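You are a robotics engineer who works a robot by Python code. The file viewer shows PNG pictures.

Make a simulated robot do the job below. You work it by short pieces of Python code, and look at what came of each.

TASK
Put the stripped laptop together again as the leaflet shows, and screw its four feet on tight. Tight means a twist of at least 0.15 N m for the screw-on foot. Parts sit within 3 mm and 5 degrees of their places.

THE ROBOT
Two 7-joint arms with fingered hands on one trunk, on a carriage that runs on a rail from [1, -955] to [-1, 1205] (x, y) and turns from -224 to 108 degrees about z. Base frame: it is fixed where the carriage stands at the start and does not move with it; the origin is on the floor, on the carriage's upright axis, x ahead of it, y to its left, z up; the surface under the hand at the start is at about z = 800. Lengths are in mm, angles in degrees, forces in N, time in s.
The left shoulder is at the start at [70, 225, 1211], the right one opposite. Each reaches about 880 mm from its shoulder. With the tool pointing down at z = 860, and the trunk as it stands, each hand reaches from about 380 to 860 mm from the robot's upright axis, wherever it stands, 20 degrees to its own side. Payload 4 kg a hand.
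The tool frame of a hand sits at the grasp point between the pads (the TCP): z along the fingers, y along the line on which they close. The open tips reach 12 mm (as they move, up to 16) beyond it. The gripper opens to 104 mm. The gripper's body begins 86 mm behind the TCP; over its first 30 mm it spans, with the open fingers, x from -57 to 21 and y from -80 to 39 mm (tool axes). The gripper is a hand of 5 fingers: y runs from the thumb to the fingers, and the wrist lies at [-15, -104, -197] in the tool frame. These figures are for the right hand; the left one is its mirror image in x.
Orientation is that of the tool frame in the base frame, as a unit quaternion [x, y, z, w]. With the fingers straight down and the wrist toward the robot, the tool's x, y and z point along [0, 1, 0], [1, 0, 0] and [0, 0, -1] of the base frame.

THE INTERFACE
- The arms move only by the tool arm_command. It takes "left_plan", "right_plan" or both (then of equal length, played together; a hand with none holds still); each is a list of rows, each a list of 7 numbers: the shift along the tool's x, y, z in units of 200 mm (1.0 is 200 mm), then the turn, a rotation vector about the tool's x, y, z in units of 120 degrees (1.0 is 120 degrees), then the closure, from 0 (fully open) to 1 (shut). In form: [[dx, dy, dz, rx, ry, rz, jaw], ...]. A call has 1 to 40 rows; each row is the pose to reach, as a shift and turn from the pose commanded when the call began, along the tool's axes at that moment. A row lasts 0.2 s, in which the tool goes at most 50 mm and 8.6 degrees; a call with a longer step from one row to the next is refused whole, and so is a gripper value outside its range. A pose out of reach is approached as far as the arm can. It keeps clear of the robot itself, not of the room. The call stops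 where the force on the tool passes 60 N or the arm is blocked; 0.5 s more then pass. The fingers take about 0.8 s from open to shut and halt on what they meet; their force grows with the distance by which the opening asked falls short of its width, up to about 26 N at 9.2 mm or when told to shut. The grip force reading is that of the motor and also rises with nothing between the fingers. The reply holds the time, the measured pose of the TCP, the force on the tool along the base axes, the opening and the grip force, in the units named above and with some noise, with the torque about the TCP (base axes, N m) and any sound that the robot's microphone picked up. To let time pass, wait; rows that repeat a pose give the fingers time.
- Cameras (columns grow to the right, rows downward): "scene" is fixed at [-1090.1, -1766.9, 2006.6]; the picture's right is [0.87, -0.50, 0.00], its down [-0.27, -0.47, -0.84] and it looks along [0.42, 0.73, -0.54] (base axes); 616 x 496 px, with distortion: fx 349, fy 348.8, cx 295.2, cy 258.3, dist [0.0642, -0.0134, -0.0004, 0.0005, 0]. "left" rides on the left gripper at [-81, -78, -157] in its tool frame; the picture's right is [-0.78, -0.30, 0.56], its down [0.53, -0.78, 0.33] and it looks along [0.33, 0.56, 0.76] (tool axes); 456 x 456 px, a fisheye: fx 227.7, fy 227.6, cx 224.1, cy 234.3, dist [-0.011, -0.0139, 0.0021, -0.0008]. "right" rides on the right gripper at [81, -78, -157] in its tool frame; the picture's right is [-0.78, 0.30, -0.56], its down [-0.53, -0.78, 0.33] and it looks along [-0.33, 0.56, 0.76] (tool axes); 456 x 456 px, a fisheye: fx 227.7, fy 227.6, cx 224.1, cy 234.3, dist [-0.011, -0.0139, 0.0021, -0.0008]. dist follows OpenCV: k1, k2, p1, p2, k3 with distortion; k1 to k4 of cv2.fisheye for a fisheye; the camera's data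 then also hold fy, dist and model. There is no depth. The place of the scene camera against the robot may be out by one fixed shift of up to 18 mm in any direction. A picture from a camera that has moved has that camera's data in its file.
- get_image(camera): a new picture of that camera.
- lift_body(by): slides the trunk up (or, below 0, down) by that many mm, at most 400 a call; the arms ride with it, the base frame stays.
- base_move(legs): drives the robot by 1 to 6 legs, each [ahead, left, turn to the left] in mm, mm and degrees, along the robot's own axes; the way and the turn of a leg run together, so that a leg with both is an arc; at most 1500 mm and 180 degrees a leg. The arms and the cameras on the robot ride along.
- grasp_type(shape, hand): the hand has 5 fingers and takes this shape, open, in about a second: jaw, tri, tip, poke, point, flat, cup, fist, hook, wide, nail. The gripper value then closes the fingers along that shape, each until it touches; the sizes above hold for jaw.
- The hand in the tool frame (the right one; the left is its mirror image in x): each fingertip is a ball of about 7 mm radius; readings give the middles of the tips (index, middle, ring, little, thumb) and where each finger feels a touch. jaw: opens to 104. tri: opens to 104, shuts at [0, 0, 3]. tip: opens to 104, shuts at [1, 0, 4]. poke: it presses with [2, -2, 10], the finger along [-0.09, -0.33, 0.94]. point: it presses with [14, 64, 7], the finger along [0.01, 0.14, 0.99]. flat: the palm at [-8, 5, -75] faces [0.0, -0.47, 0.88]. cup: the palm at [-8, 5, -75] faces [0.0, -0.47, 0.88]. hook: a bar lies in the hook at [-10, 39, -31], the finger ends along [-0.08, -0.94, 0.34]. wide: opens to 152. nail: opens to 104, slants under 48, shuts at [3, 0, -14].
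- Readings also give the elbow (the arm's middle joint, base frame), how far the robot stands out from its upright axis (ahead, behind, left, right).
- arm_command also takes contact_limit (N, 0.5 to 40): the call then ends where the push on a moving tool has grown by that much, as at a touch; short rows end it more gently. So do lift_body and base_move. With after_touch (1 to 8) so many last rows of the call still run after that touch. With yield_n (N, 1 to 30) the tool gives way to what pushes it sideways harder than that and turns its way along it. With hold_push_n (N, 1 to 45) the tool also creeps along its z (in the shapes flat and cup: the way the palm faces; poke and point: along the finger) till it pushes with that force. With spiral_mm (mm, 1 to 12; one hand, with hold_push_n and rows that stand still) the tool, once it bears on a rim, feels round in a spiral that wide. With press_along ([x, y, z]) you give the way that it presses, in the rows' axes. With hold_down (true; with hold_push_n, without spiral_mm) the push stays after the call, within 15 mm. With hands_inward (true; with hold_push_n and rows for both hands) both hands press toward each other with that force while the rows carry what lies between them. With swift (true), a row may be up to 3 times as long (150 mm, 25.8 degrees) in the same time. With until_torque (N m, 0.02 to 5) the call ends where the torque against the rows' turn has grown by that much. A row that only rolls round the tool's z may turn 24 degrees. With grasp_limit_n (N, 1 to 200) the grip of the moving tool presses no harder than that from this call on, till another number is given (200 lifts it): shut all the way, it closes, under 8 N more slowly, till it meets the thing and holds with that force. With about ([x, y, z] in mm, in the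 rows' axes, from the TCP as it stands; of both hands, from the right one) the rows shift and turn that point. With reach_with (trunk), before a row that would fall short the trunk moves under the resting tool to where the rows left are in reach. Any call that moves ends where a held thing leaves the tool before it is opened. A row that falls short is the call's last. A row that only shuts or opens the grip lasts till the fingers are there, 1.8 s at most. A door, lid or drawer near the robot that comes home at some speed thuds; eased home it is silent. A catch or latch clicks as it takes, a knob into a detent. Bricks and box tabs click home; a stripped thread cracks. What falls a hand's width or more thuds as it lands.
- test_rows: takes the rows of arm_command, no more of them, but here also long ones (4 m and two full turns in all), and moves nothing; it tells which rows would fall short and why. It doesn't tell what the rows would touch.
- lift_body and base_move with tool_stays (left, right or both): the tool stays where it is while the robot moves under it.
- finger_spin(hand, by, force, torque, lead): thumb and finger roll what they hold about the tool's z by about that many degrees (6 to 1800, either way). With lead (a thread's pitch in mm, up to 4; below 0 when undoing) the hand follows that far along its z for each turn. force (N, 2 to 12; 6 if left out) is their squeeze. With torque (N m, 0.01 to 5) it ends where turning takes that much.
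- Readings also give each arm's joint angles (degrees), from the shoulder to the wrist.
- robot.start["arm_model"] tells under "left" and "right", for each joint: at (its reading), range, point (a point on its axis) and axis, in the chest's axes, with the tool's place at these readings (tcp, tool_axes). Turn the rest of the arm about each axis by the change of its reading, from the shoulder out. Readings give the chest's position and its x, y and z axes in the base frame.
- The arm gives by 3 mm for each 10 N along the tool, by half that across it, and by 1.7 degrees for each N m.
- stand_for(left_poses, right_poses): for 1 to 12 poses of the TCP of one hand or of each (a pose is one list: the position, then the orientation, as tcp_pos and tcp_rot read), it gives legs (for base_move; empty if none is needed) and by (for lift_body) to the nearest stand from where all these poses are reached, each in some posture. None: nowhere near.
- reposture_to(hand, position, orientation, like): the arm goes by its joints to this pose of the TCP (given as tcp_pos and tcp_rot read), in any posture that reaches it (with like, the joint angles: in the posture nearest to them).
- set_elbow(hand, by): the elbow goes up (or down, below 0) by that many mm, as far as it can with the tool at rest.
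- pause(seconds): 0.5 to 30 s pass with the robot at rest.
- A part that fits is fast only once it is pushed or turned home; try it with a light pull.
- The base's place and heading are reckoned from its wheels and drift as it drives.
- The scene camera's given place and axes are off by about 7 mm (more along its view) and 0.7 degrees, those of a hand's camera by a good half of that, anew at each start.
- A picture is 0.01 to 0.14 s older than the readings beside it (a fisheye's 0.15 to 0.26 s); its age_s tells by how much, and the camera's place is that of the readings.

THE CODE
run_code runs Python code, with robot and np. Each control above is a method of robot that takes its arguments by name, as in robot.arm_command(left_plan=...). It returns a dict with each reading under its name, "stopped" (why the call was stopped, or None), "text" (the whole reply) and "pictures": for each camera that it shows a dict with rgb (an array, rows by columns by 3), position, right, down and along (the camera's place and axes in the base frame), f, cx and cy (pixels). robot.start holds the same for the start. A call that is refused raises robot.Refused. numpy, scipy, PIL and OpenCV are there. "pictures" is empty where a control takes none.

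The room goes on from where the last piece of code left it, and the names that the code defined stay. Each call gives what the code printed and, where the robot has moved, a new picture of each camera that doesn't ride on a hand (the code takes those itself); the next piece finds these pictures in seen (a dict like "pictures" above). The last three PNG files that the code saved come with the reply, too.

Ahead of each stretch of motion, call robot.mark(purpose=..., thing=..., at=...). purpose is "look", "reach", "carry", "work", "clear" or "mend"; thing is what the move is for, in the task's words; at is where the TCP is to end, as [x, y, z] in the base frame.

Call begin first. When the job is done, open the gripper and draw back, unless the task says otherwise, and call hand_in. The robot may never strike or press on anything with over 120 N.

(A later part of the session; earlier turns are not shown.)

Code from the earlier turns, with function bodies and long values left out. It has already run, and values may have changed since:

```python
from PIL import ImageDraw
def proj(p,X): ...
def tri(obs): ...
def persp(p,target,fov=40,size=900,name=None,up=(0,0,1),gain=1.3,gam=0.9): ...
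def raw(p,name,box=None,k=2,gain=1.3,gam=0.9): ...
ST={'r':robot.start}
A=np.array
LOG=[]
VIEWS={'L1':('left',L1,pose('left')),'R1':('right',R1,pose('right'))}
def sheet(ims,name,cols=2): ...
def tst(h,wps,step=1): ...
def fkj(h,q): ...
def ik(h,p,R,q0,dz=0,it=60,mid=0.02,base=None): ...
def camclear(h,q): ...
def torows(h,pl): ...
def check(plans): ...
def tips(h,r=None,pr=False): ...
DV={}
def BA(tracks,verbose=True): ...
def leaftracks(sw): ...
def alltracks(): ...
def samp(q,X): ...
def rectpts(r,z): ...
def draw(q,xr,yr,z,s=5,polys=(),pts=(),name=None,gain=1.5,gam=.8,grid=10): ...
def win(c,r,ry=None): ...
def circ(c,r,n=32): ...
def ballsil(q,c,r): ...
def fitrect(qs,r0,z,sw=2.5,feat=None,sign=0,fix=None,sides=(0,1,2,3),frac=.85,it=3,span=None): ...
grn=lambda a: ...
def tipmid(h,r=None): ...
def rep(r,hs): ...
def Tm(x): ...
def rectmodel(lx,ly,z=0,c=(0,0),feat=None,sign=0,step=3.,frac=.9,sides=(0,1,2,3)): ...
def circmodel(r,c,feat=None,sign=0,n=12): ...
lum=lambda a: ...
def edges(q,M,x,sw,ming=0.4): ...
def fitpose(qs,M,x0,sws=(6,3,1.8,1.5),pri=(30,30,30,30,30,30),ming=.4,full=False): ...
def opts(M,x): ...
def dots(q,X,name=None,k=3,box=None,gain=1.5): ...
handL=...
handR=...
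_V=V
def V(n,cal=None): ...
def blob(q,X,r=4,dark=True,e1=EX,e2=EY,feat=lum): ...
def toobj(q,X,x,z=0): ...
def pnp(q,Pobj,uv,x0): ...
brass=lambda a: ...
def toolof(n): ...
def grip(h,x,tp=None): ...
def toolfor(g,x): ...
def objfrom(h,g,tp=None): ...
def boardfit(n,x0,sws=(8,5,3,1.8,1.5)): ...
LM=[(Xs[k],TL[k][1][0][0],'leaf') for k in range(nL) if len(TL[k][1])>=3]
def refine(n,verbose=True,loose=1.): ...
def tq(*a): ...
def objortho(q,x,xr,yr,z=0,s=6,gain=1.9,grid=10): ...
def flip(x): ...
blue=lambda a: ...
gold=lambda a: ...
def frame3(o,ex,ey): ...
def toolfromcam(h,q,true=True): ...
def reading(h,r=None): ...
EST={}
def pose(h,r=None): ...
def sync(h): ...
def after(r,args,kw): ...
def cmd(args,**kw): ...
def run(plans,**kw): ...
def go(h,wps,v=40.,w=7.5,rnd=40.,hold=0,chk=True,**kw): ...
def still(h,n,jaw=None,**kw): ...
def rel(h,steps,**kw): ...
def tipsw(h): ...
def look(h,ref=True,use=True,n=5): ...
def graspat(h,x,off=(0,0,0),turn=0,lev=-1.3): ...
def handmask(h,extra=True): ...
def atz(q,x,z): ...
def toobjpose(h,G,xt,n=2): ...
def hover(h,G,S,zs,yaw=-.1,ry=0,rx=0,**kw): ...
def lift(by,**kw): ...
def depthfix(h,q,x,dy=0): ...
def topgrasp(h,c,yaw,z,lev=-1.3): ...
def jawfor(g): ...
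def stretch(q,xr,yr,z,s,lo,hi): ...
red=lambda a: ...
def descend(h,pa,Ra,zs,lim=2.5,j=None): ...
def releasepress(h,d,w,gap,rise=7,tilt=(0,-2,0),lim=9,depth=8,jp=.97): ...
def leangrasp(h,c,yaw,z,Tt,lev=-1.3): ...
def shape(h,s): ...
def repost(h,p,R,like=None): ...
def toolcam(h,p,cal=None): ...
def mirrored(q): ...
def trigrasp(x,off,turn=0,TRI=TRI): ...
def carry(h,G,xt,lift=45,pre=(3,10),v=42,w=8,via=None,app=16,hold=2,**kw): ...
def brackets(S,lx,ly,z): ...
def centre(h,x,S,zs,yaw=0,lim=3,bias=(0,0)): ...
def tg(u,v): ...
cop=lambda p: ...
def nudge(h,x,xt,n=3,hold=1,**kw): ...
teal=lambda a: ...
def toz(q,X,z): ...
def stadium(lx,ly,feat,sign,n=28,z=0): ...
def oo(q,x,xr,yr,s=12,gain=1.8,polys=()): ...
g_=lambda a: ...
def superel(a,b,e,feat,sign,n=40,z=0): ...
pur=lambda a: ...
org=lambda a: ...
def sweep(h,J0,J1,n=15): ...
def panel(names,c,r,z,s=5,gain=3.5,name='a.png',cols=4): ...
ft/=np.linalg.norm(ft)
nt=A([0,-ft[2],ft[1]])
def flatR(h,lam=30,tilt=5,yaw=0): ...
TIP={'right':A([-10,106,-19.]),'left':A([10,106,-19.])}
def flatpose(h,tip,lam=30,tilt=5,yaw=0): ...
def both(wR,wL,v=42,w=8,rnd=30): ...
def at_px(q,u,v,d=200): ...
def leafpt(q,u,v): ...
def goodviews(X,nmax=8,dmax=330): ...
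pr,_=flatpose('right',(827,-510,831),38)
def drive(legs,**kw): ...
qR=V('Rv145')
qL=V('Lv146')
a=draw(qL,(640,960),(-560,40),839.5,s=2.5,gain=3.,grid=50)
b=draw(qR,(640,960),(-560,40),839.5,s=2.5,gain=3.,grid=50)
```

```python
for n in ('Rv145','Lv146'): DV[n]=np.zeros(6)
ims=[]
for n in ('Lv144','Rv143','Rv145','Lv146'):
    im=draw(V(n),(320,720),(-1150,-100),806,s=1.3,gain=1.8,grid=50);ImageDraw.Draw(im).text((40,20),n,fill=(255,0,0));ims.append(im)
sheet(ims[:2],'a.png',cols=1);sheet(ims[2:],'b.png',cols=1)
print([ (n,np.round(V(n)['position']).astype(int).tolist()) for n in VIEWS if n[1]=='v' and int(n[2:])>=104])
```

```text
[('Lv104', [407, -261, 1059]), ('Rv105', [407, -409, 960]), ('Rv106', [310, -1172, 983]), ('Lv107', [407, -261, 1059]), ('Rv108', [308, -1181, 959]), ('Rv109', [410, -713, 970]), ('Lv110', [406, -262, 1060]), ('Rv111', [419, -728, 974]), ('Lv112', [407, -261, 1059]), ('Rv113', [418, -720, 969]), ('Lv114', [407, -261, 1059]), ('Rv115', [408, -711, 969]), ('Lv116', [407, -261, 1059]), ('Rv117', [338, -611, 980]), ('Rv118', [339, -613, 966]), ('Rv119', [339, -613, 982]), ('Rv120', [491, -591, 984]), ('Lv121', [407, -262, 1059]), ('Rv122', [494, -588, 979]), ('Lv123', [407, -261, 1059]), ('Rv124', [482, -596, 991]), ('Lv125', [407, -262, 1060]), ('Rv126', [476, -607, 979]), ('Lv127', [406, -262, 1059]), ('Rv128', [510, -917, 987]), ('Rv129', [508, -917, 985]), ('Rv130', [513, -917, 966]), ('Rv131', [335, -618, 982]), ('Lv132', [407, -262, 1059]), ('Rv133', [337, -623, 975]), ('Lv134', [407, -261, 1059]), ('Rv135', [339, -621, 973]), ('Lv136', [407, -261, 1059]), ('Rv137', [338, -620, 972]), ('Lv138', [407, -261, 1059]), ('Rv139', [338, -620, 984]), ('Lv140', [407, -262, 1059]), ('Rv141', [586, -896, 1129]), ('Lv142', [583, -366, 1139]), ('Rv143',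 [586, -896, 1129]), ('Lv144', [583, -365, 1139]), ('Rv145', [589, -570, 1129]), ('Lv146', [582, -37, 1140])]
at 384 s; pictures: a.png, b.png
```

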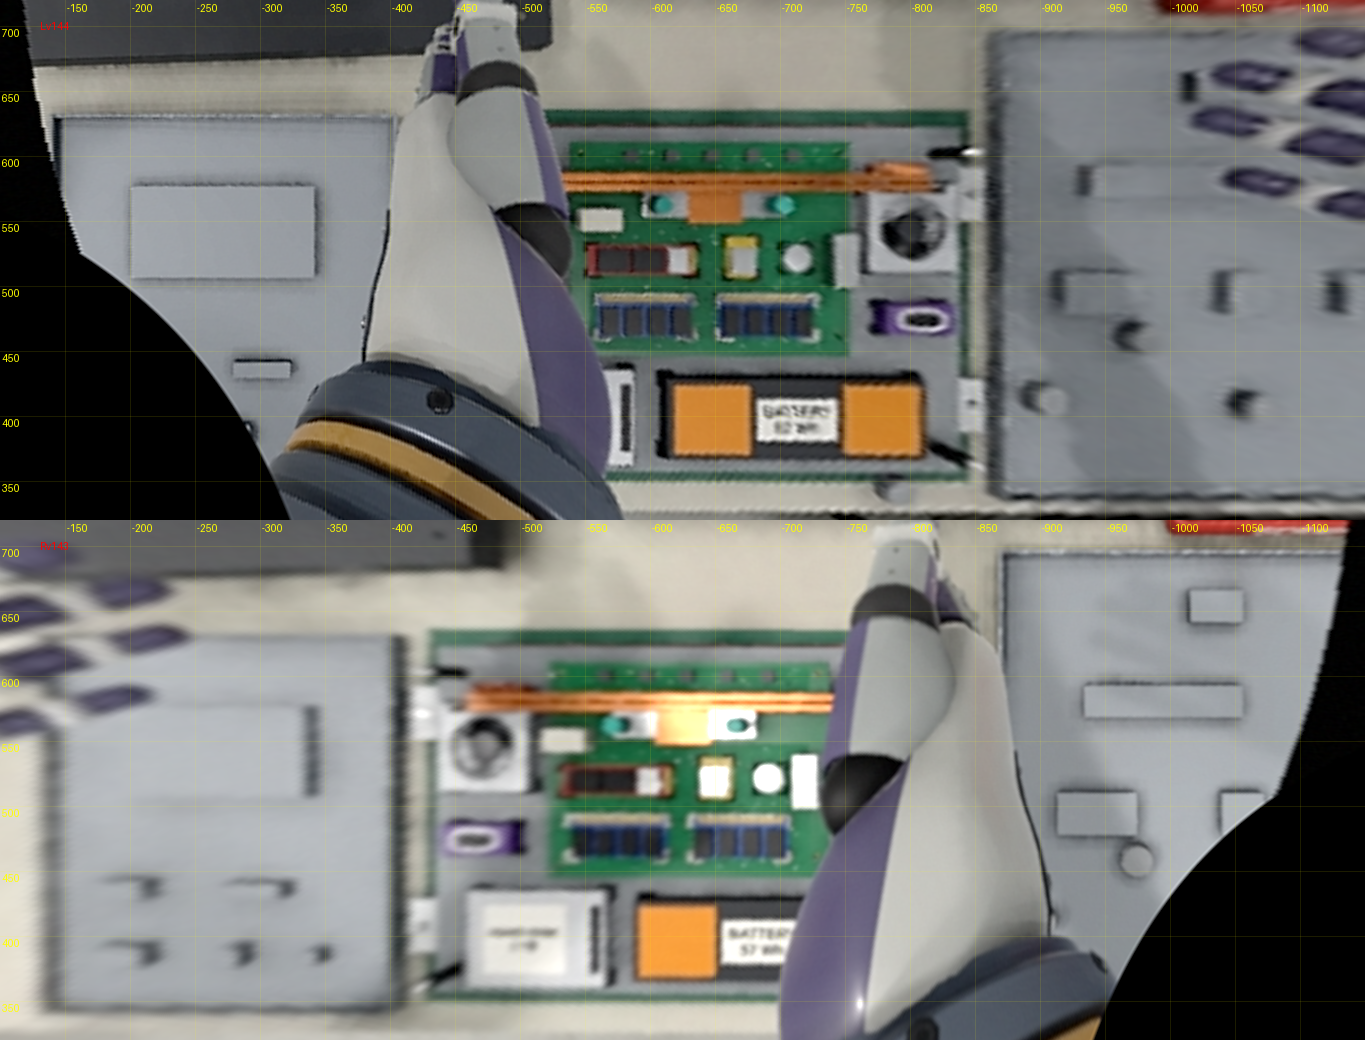

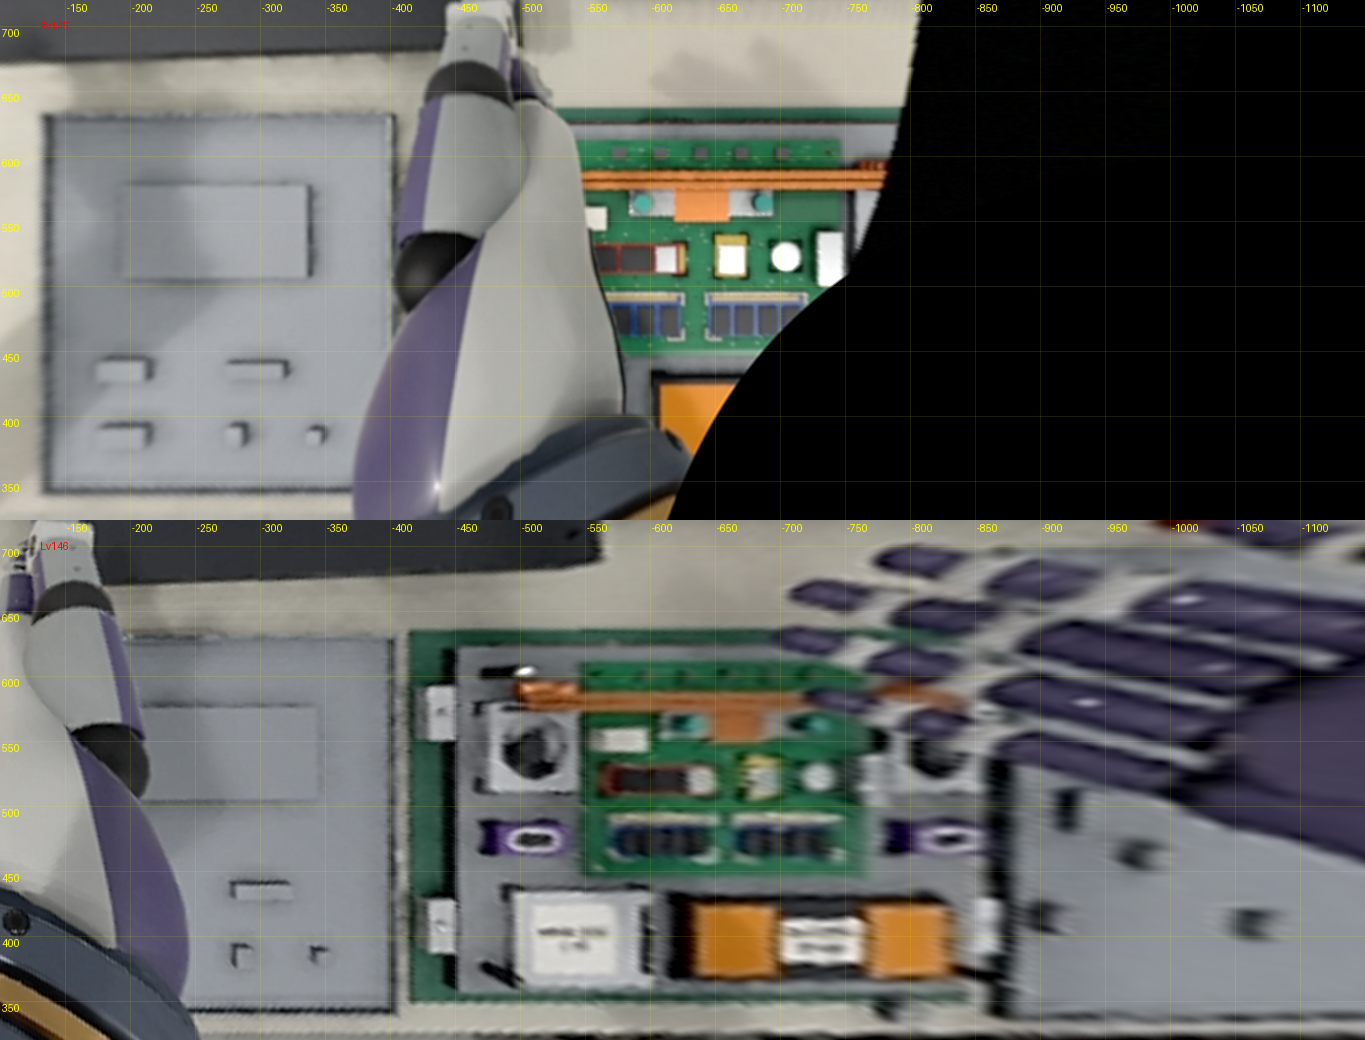

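```python
DV['Rv145']=DV['Rv143'].copy();DV['Lv146']=DV['Lv144'].copy()
# hand masks for the flat shape (pixels), from the pictures
flatL=A([(0,272),(35,264),(62,266),(90,232),(125,205),(158,186),(185,168),(215,157),(226,160),(229,175),(223,192),(208,222),(200,247),(175,275),(163,297),(152,335),(137,358),(120,368),(118,400),(95,430),(60,456),(0,456)],np.float32)
flatR_=flatL.copy();flatR_[:,0]=455-flatL[:,0]+1
FLATMASK={'left':flatL,'right':flatR_}
_Vp=V
SHAPEOF={n:'flat' for n in ('Rv141','Lv142','Rv143','Lv144','Rv145','Lv146')}
def V(n,cal=None):
    q=_V(n,cal);h=VIEWS[n][0]
    q['mask']=FLATMASK[h] if SHAPEOF.get(n)=='flat' else (handL if h=='left' else handR);return q
qs=[V('Rv145'),V('Lv146')]
xl=fitpose(qs,rectmodel(37,74,sign=1,step=2),(763,-310,839.5,1.8,0,0),pri=(30,30,30,30,.3,.3))
xl0=fitpose([V('Rv143'),V('Lv144')],rectmodel(37,74,sign=1,step=2),(763,-310,839.5,1.8,0,0),pri=(30,30,30,30,.3,.3))
x0=A([800,-310.4,xl[2],1.8,0,0]);p,R=Tm(xl);x0[:3]=p+R.apply([37,0,0])
ims=[oo(q,x0,(-150,150),(-215,215),s=3,gain=3) for q in qs+[V('Lv144')]]
ims[0].save('a.png');ims[1].save('b.png');ims[2].save('c.png');print(x0)
```

```text
fit [ 761.85 -312.83  839.22    1.74    0.41    0.03] n 191 med 0.23 inl 0.99
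fit [ 762.34 -311.81  840.2     1.87    0.14    0.01] n 147 med 0.09 inl 1.00
[ 798.84 -311.71  838.96    1.8     0.      0.  ]
at 384 s; pictures: a.png, b.png, c.png
```

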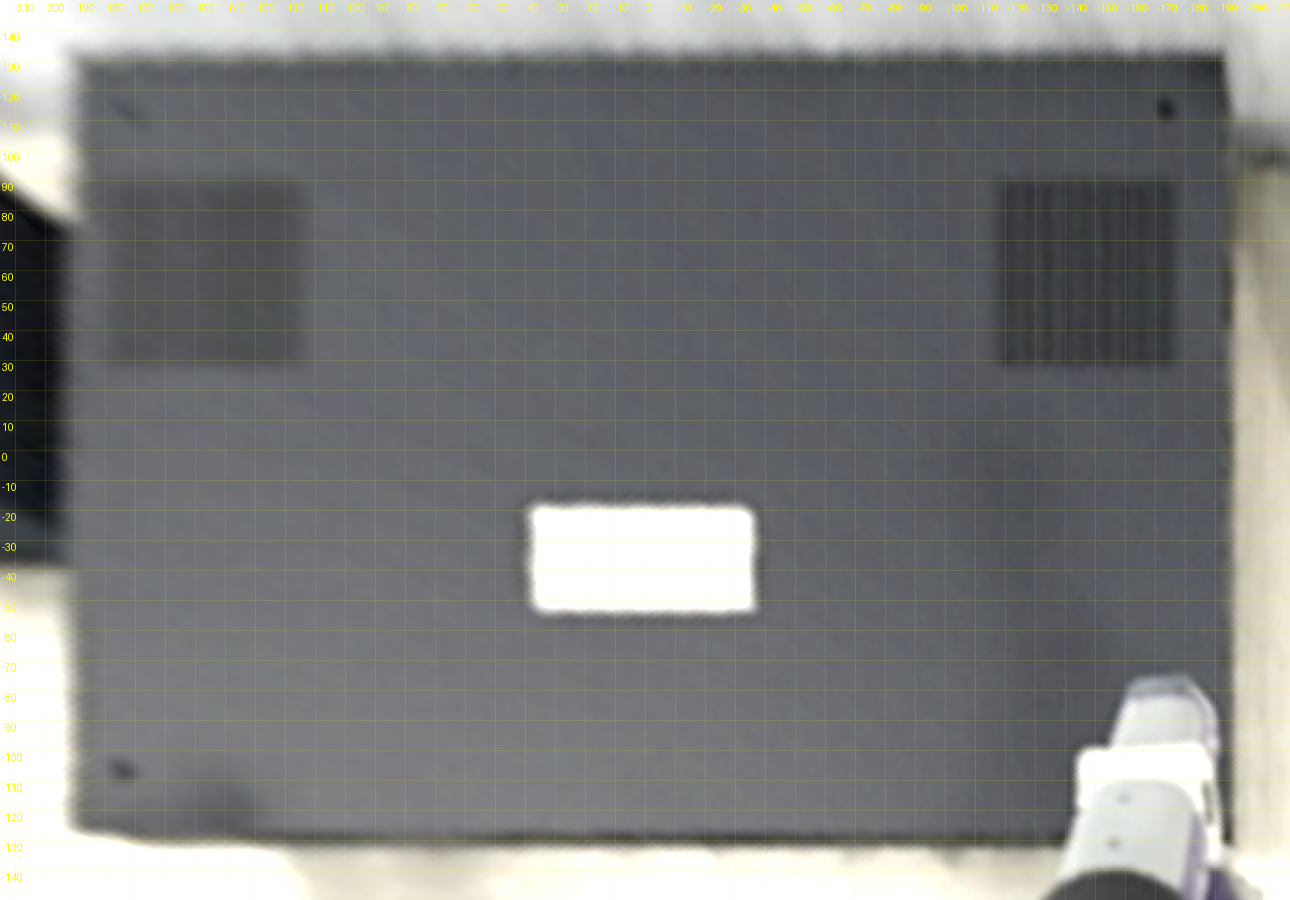

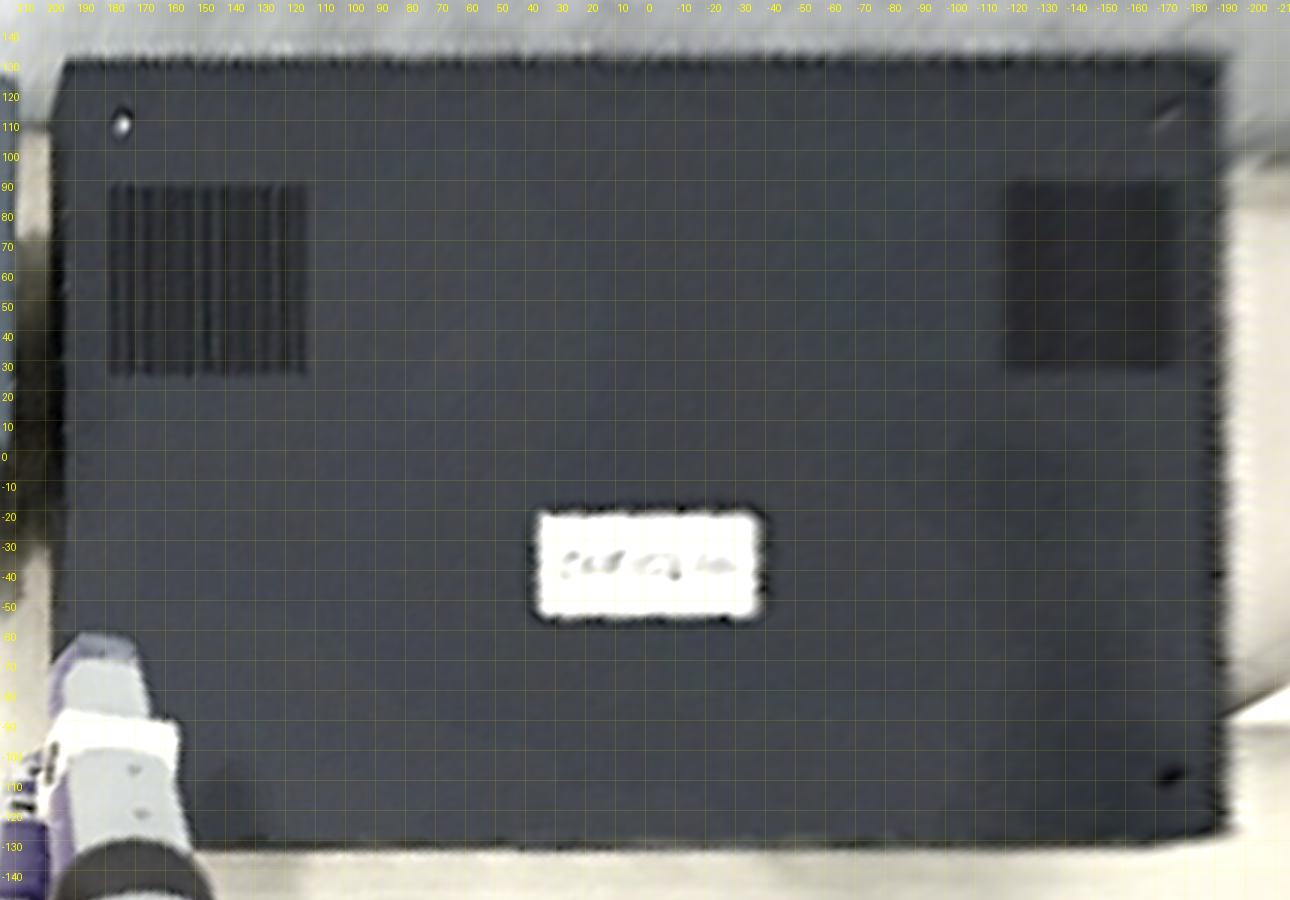

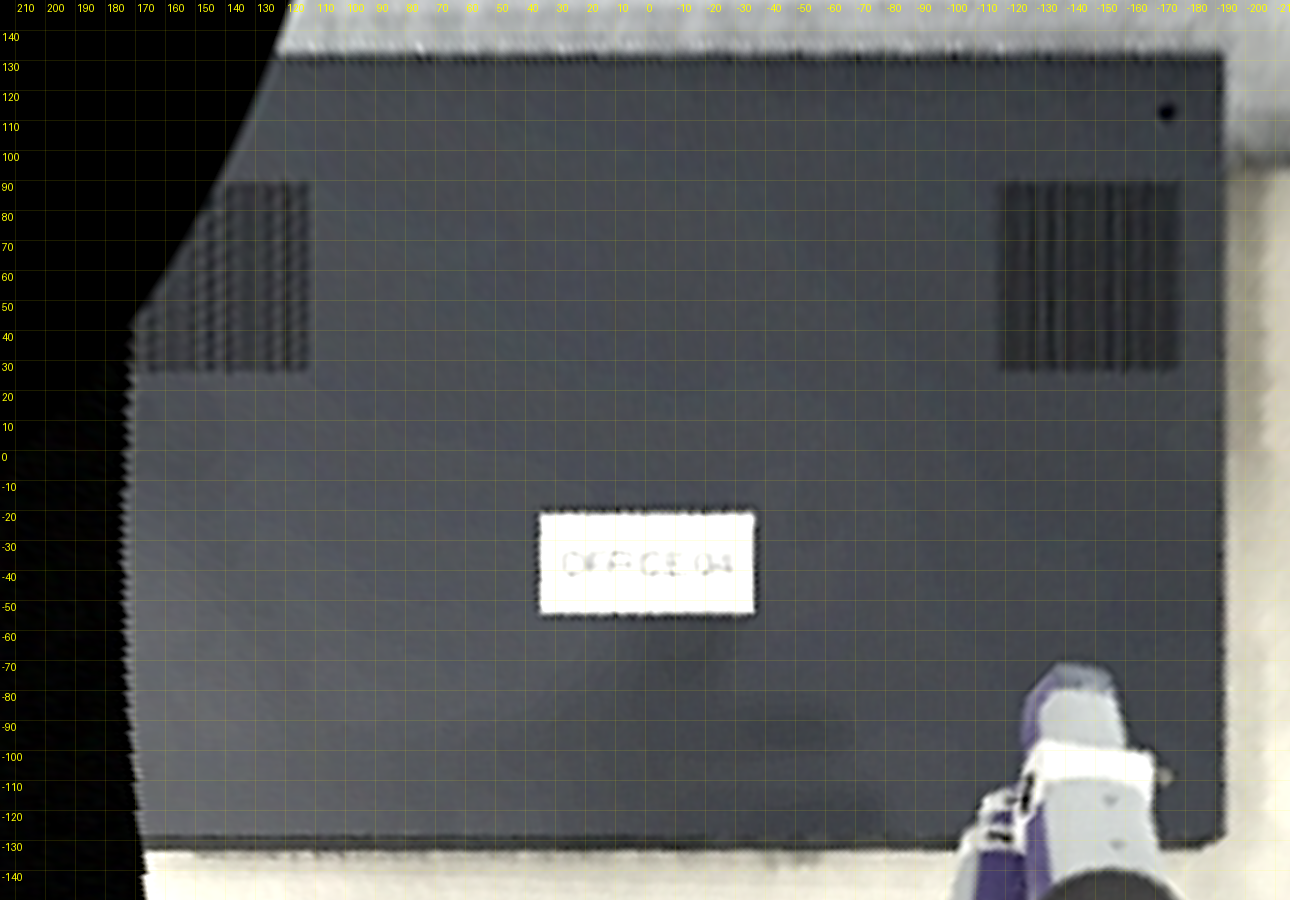

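```python
ims=[draw(V(n),(750,910),(-130,30),875,s=5,gain=3.5,grid=10) for n in ('Lv146','Rv145')]
sheet(ims,'a.png',cols=2)
for h in ('right','left'):
    t=A(ST['r'][h+'_fingertips'])
    for lam in (35,38,40):
        R=flatR(h,lam,5);print(h,lam,np.round(R.apply(t-t[1]),1).tolist())
```

```text
right 35 [[10.8, 3.4, 22.6], [0.0, 0.0, 0.0], [-23.1, 0.2, -4.8], [-56.4, -0.7, 3.8], [8.7, -7.8, 74.8]]
right 38 [[9.6, 3.4, 23.1], [0.0, 0.0, 0.0], [-22.8, 0.3, -6.0], [-56.5, -0.4, 0.8], [4.8, -7.9, 75.2]]
right 40 [[8.8, 3.3, 23.4], [0.0, 0.0, 0.0], [-22.6, 0.4, -6.8], [-56.5, -0.2, -1.2], [2.2, -7.9, 75.3]]
left 35 [[12.4, 1.8, 22.6], [0.0, 0.0, 0.0], [-22.5, -1.1, -2.9], [-56.2, 0.9, 4.4], [11.0, 8.8, 76.7]]
left 38 [[11.2, 1.8, 23.2], [0.0, 0.0, 0.0], [-22.3, -1.2, -4.1], [-56.3, 0.6, 1.4], [7.0, 8.8, 77.2]]
left 40 [[10.4, 1.8, 23.6], [0.0, 0.0, 0.0], [-22.2, -1.2, -4.9], [-56.4, 0.4, -0.5], [4.3, 8.8, 77.4]]
at 384 s; pictures: a.png
```

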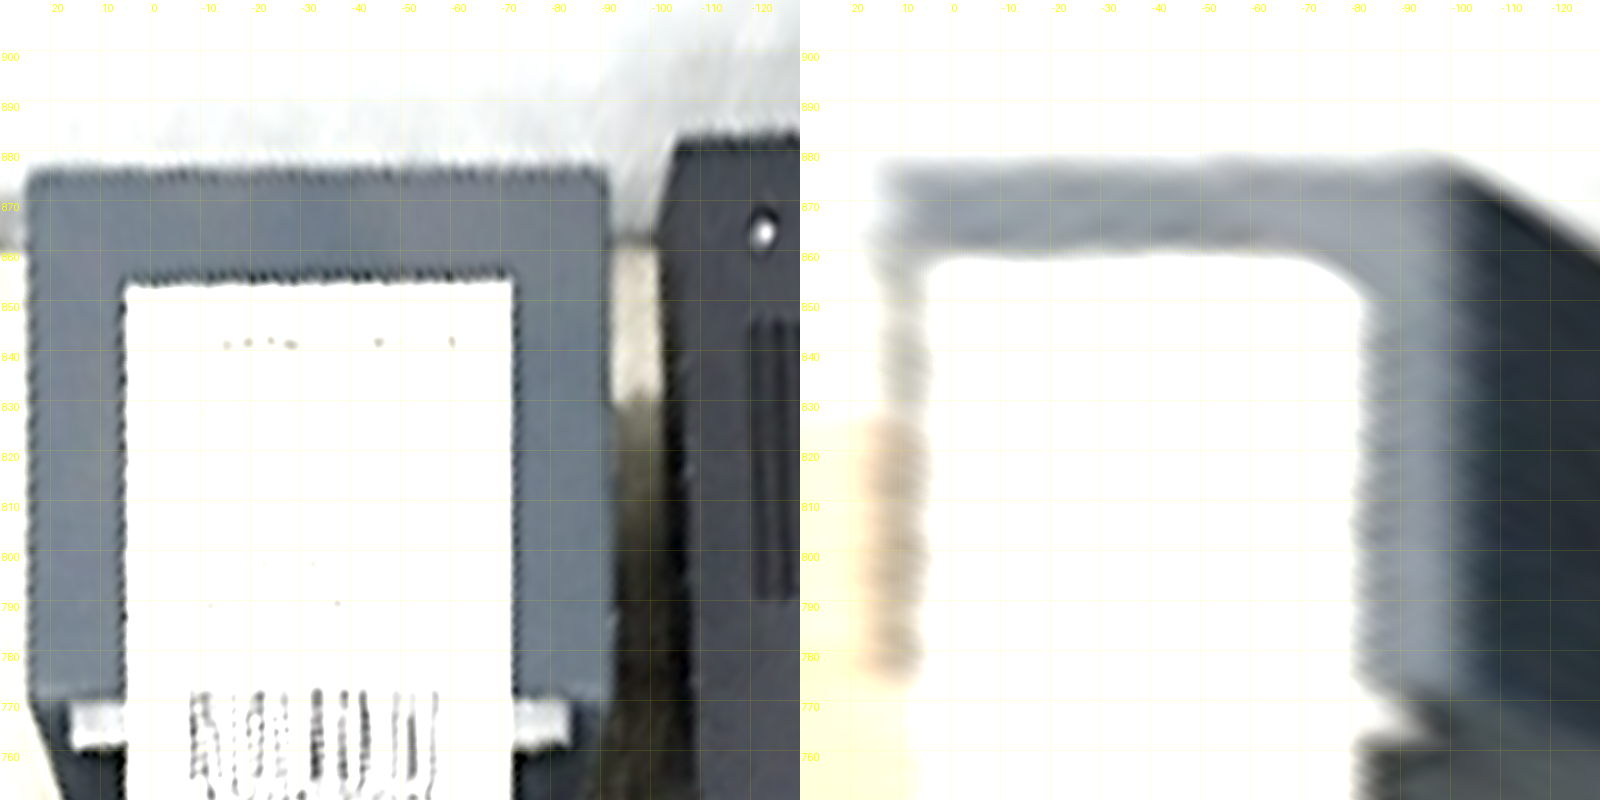

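```python
q=V('Lv146');p,R=toolfromcam('left',q)
tl=p+R.apply(A(ST['r']['left_fingertips']));print(np.round(tl,1))
f=R.apply(ft);n=R.apply(nt)
def over(q,box,k,lines,gain=2.):
    im=raw(q,None,box=box,k=k,gain=gain);d=ImageDraw.Draw(im)
    for L,c in lines:
        uv=(proj(q,A(L))-A(box[:2])+.5)*k
        d.line([tuple(u) for u in uv],fill=c,width=1)
        for u in uv: d.ellipse([u[0]-2,u[1]-2,u[0]+2,u[1]+2],fill=c)
    return im
lines=[([tl[i]-s*f for s in (0,25,50,75,100)],c) for i,c in zip(range(4),('red','lime','cyan','yellow'))]
a=over(q,(140,140,250,250),8,lines);q2=V('Rv145')
b=over(q2,(75,325,185,435),8,lines)
sheet([a,b],'a.png',cols=2)
```

```text
[[651.7 -94.2 925.6]
 [639.1 -96.  903. ]
 [616.5 -97.  900.2]
 [582.9 -94.9 907.7]
 [650.6 -87.  979.6]]
at 384 s; pictures: a.png
```

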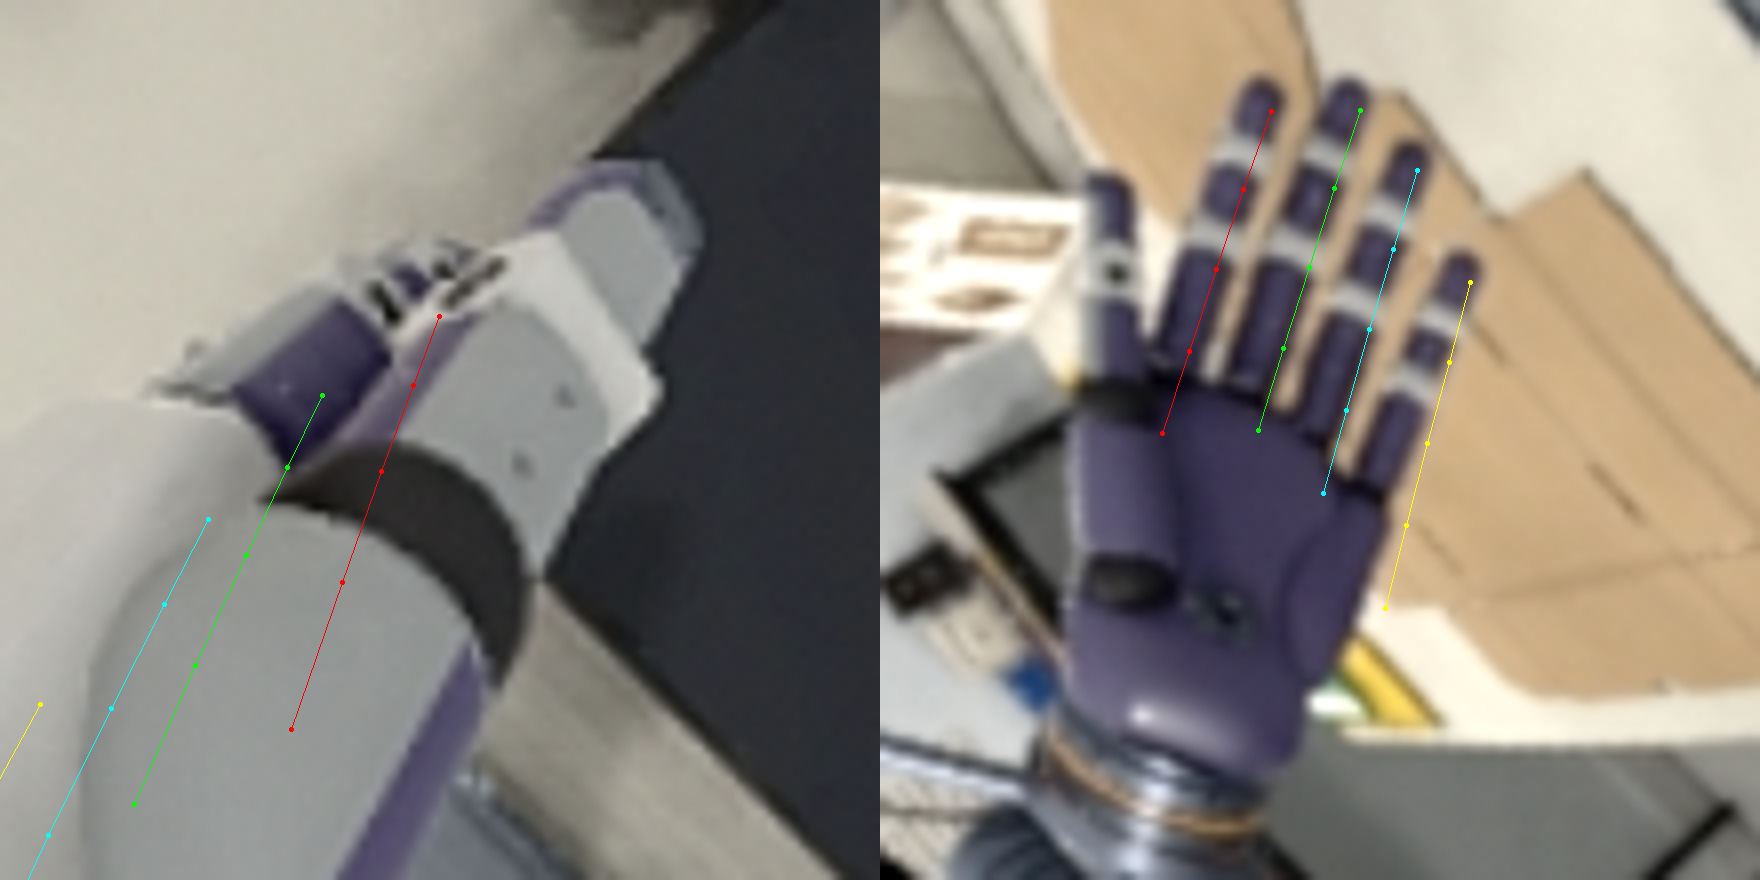

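```python
def px(box,k,u,v): return A([box[0]+u/k-.5,box[1]+v/k-.5])
bl=(140,140);br=(75,325);s_=np.cross(f,n)
for nm,a,b in [('DIP',(445,275),(1246-880,152)),('PIP',(385,310),(1217-880,233)),('MCP',(225,440),(1180-880,370)),('PIP back',(335,262),(1217-880,233)),('prox back',(190,365),(1185-880,350))]:
    X,e=tri([(q,px(bl,8,*a)),(q2,px(br,8,*b))]);d=X-tl[0]
    print(nm,X.round(1),'f,n,s from index tip',np.round([d@f,d@n,d@s_],1),e)
```

```text
DIP [648.9 -87.7 937.8] f,n,s from index tip [-12.1  -5.3  -5. ] [array([-2.1,  1.9]), array([-1. , -0.8])]
PIP [634.8 -80.9 957.3] f,n,s from index tip [-36.6 -10.3  -4.7] [array([-2.4,  2.2]), array([-1. , -0.8])]
MCP [608.5 -71.4 988.1] f,n,s from index tip [-77.5 -16.8  -1. ] [array([-1.8,  1.8]), array([-0.6, -0.6])]
PIP back [635.2 -73.9 954.8] f,n,s from index tip [-34.9 -17.5  -4. ] [array([-2.2,  2. ]), array([-0.9, -0.8])]
prox back [612.3 -65.8 981.5] f,n,s from index tip [-70.4 -23.   -0.7] [array([-1.5,  1.5]), array([-0.5, -0.5])]
at 384 s; pictures: none, as the robot has not moved
```

```python
for h,nm in (('right','Rv145'),('left','Lv146')): EST[h]=toolfromcam(h,V(nm))
LAM=38;TILT=-4
def covgrip(x,gap=(0,0),dz=0,fx=22,lam=None,tilt=None):
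    """tool poses for the cover at pose x (origin: middle of the top)"""
    p,R=Tm(x);out={}
    for h,sg,g in (('right',-1,gap[0]),('left',1,gap[1])):
        pt,Rt=flatpose(h,(fx,sg*(193+7+g),-6+dz),lam or LAM,TILT if tilt is None else tilt)
        out[h]=(p+R.apply(pt),R*Rt)
    return out
xC=A([800.5,-311.3,839.0,1.8,0,0])
H0=covgrip(xC,(6,4.5),dz=58,fx=-15);H1=covgrip(xC,(6,4.5),dz=33)
for nm,x,kw in [('hover',xC,dict(gap=(6,4.5),dz=33)),('pick',xC,{}),('lift',xC+[0,0,45,0,0,0],{}),('back',A([491,-307,885,0,0,0]),{}),('place',A([491,-307,833,0,0,0]),{})]:
    g=covgrip(x,**kw)
    for h in g:
        print(nm,h,g[h][0].round(1),tst(h,[H1[h],g[h]]))
PL=both([H0['right'],H1['right']],[H0['left'],H1['left']],v=40,rnd=30)
for h in PL: PL[h]=PL[h]+[PL[h][-1]]*2
check(PL);print(len(PL['left']))
for h in PL: print(h,np.round([p+R.apply(TIP[h]) for p,R,j in PL[h]],0).tolist())
```

```text
hover right [ 782.6 -446.3  934. ] every row is in reach
hover left [ 774.2 -179.2  934. ] every row is in reach
pick right [ 782.4 -440.3  901. ] every row is in reach
pick left [ 774.3 -183.7  901. ] every row is in reach
lift right [ 782.4 -440.3  946. ] every row is in reach
lift left [ 774.3 -183.7  946. ] every row is in reach
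back right [ 468.8 -435.4  947. ] every row is in reach
back left [ 468.8 -178.6  947. ] every row is in reach
place right [ 468.8 -435.4  895. ] every row is in reach
place left [ 468.8 -178.6  895. ] every row is in reach
9
right [[660.0, -521.0, 904.0], [694.0, -520.0, 900.0], [729.0, -519.0, 897.0], [764.0, -519.0, 894.0], [797.0, -518.0, 886.0], [819.0, -517.0, 873.0], [829.0, -517.0, 866.0], [829.0, -517.0, 866.0], [829.0, -517.0, 866.0]]
left [[658.0, -97.0, 902.0], [690.0, -100.0, 899.0], [723.0, -102.0, 896.0], [755.0, -105.0, 893.0], [786.0, -107.0, 886.0], [807.0, -107.0, 872.0], [816.0, -106.0, 866.0], [816.0, -106.0, 866.0], [816.0, -106.0, 866.0]]
at 384 s; pictures: scene
```

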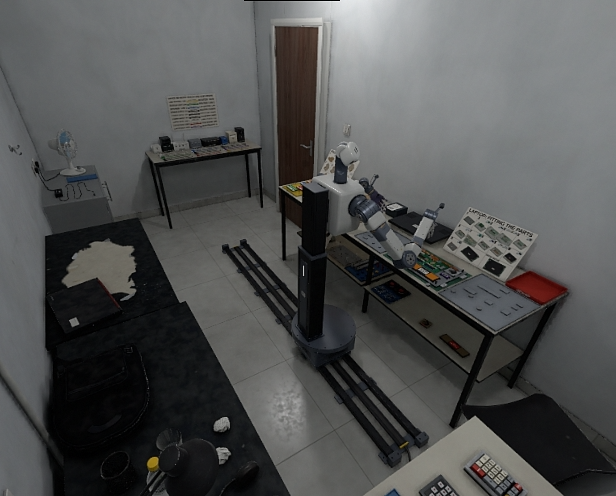

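```python
robot.mark(purpose='reach',thing='cover',at=[float(v) for v in covgrip(xC)['right'][0]])
r=run(PL)
def look2(prior=None):
    qR=look('right',ref=False,use=False);qL=look('left',ref=False,use=False)
    out=[]
    for q,h in ((qR,'right'),(qL,'left')):
        nm=q['name'];SHAPEOF[nm]='flat';DV[nm]=(prior[h].copy() if prior else np.zeros(6));q=V(nm);q['name']=nm;out.append(q)
    return out
PRI={'right':DV['Rv143'],'left':DV['Lv144']}
qR,qL=look2(PRI)
sheet([raw(qL,None,k=2,gain=1.8),raw(qR,None,k=2,gain=1.8)],'a.png',cols=2)
```

```text
! tracked [ 774.16 -179.17  933.95] read [ 772.3 -181.9  935.8]
   ! tracked [ 782.56 -446.32  933.95] read [ 781.5 -443.   932.9]
t 386.4 stopped: None 
  right [ 781.5 -443.   932.9] yaw/ry/rx [-54.4 -15.   63.7] F [0.0, 0.1, 0.9] T [0.04, 0.0, -0.01] gap 0.0 gf 0.1 J [54, 13, -26, 52, 49, -62, 85]
    right_mean force [0.34, -0.53, -0.4]
  left [ 772.3 -181.9  935.8] yaw/ry/rx [ 56.1 -18.7 -63.1] F [-0.4, -0.9, -0.7] T [0.01, -0.02, -0.02] gap 0.0 gf 0.1 J [55, 25, -45, 63, 55, -56, 104]
    left_mean force [0.51, -0.21, 0.5]
   jaw 0.000 index [ 11.2  92.9 -19.9] thumb [ 40.1  55.1 -46.8]
   jaw 0.000 index [-11.5  96.1 -23.9] thumb [-41.6  57.1 -47.3]
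  view Rv147 tool by camera [ 781.84 -442.91  933.73] minus tracked [-0.72  3.41 -0.22] [ 0.18 -0.06  0.27]
  view Lv148 tool by camera [ 771.88 -182.32  935.95] minus tracked [-2.28 -3.15  2.  ] [-0.18 -0.33  0.16]
at 386 s; pictures: scene, a.png
```

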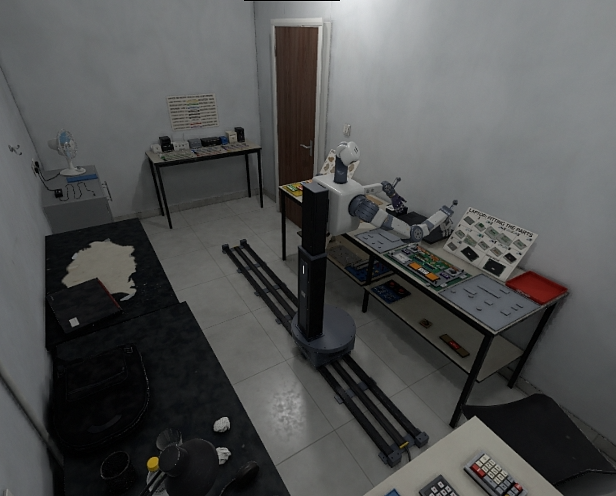

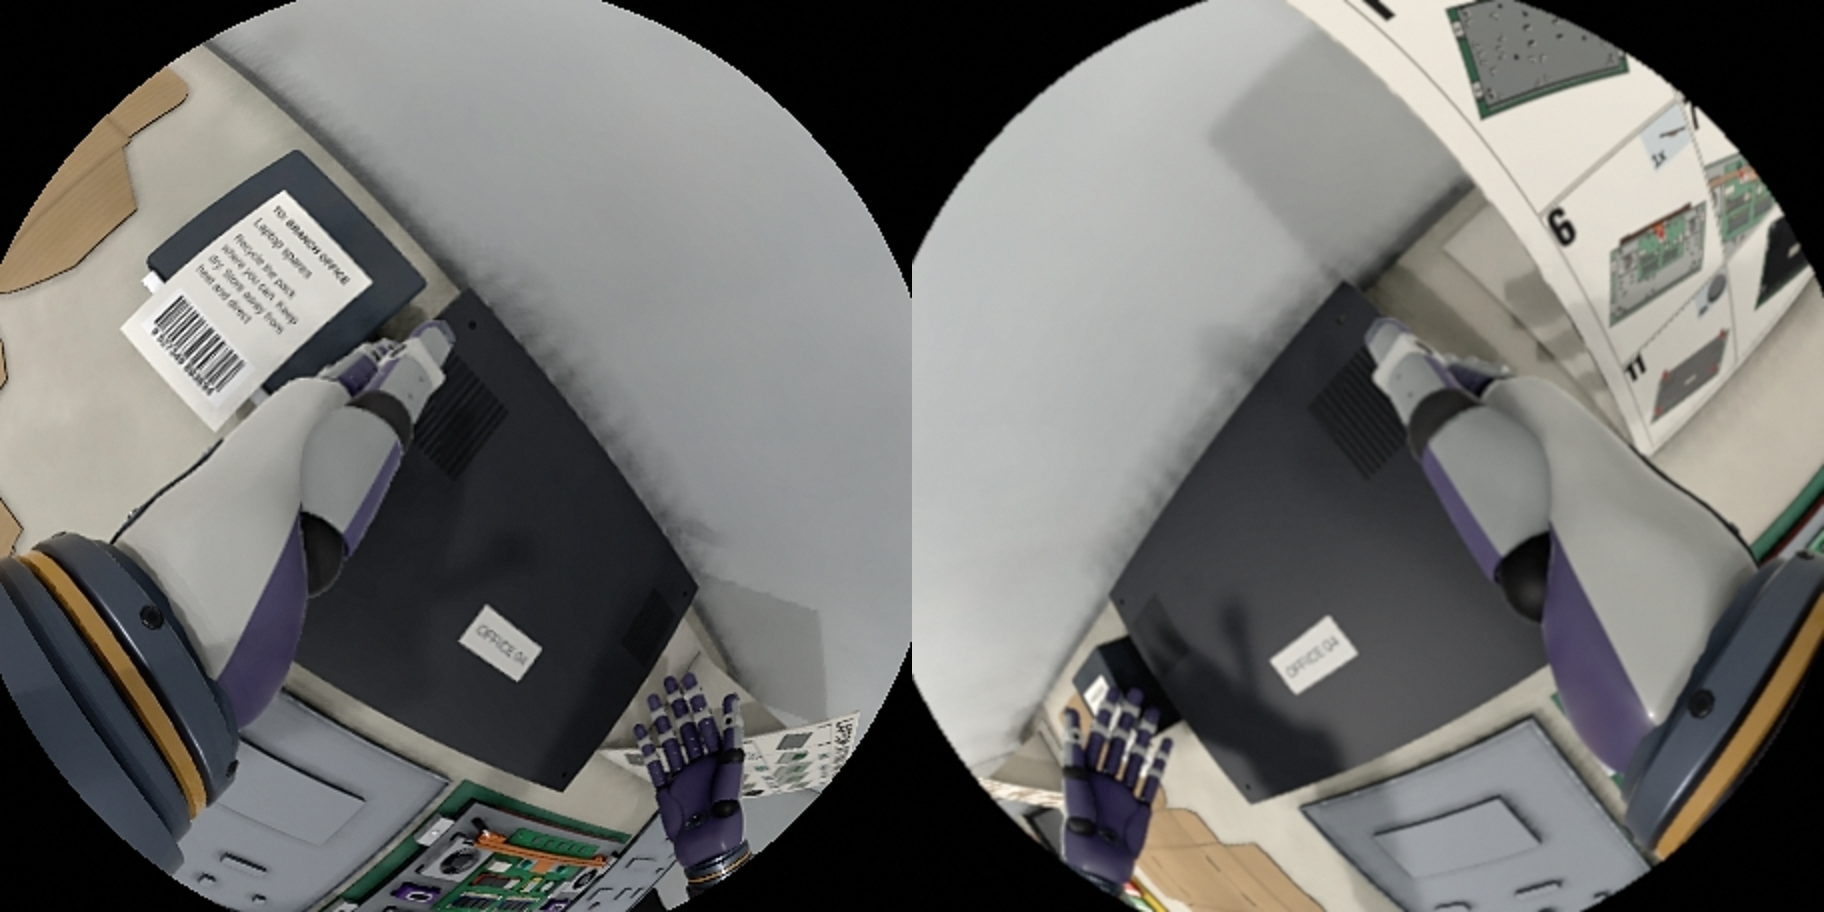

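```python
Mlab=rectmodel(33.8,71.3,c=(-39.3,0),sign=1,step=2.5)
Mout=rectmodel(260,386,sign=-1,step=6,frac=.96)
print(rectpts((0,0,0,260,386),0))
def sideof(m): 
    n=m[1];return 'back' if n[0]>.5 else 'front' if n[0]<-.5 else 'left' if n[1]>.5 else 'right'
def covmodel(h):
    near=h
    M=[m for m in Mout if sideof(m)!=near or m[0][0]>95]
    far='left' if h=='right' else 'right'
    M=[m for m in M if not(sideof(m)==far and -60<m[0][0]<(110 if far=='left' else 60))]
    return M+Mlab
xr_=fitpose([qR],covmodel('right'),xC,pri=(10,10,10,3,3,3))
xl_=fitpose([qL],covmodel('left'),xC,pri=(10,10,10,3,3,3))
OUT=[rectpts((0,0,0,260,386),0)]
HOL=[(sx*110,sy*173,0) for sx in(1,-1) for sy in (1,-1)]
def covpic(q,x,s=3,gain=3):
    return oo(q,x,(-150,150),(-215,215),s=s,gain=gain,polys=OUT+[circ((a,b),4,0) if False else [(a+5*np.cos(t),b+5*np.sin(t),0) for t in np.linspace(0,6.28,16)] for a,b,_ in HOL])
covpic(qR,xr_).save('a.png');covpic(qL,xl_).save('b.png')
def tipsincov(h,q,x):
    p,R=toolfromcam(h,q);po,Ro=Tm(x);t=p+R.apply(A(ST['r'][h+'_fingertips']));return Ro.inv().apply(t-po)
print('right',tipsincov('right',qR,xr_).round(1));print('left',tipsincov('left',qL,xl_).round(1))
```

```text
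[[ 130.  193.    0.]
 [ 130. -193.    0.]
 [-130. -193.    0.]
 [-130.  193.    0.]]
fit [ 799.01 -313.72  841.86    1.4    -0.33   -0.25] n 203 med 0.10 inl 1.00
fit [ 798.17 -314.23  841.94    1.95   -0.12    0.06] n 210 med 0.11 inl 0.95
right [[  33.7 -195.2   44.7]
 [  24.1 -202.1   22.4]
 [   1.2 -202.9   16.5]
 [ -32.4 -202.9   23.5]
 [  28.4 -197.6   99. ]]
left [[ 33.5 201.6  46.6]
 [ 22.2 203.3  23.4]
 [ -0.1 202.8  19.1]
 [-34.1 203.8  24.9]
 [ 29.3 200.3 101. ]]
at 386 s; pictures: a.png, b.png
```

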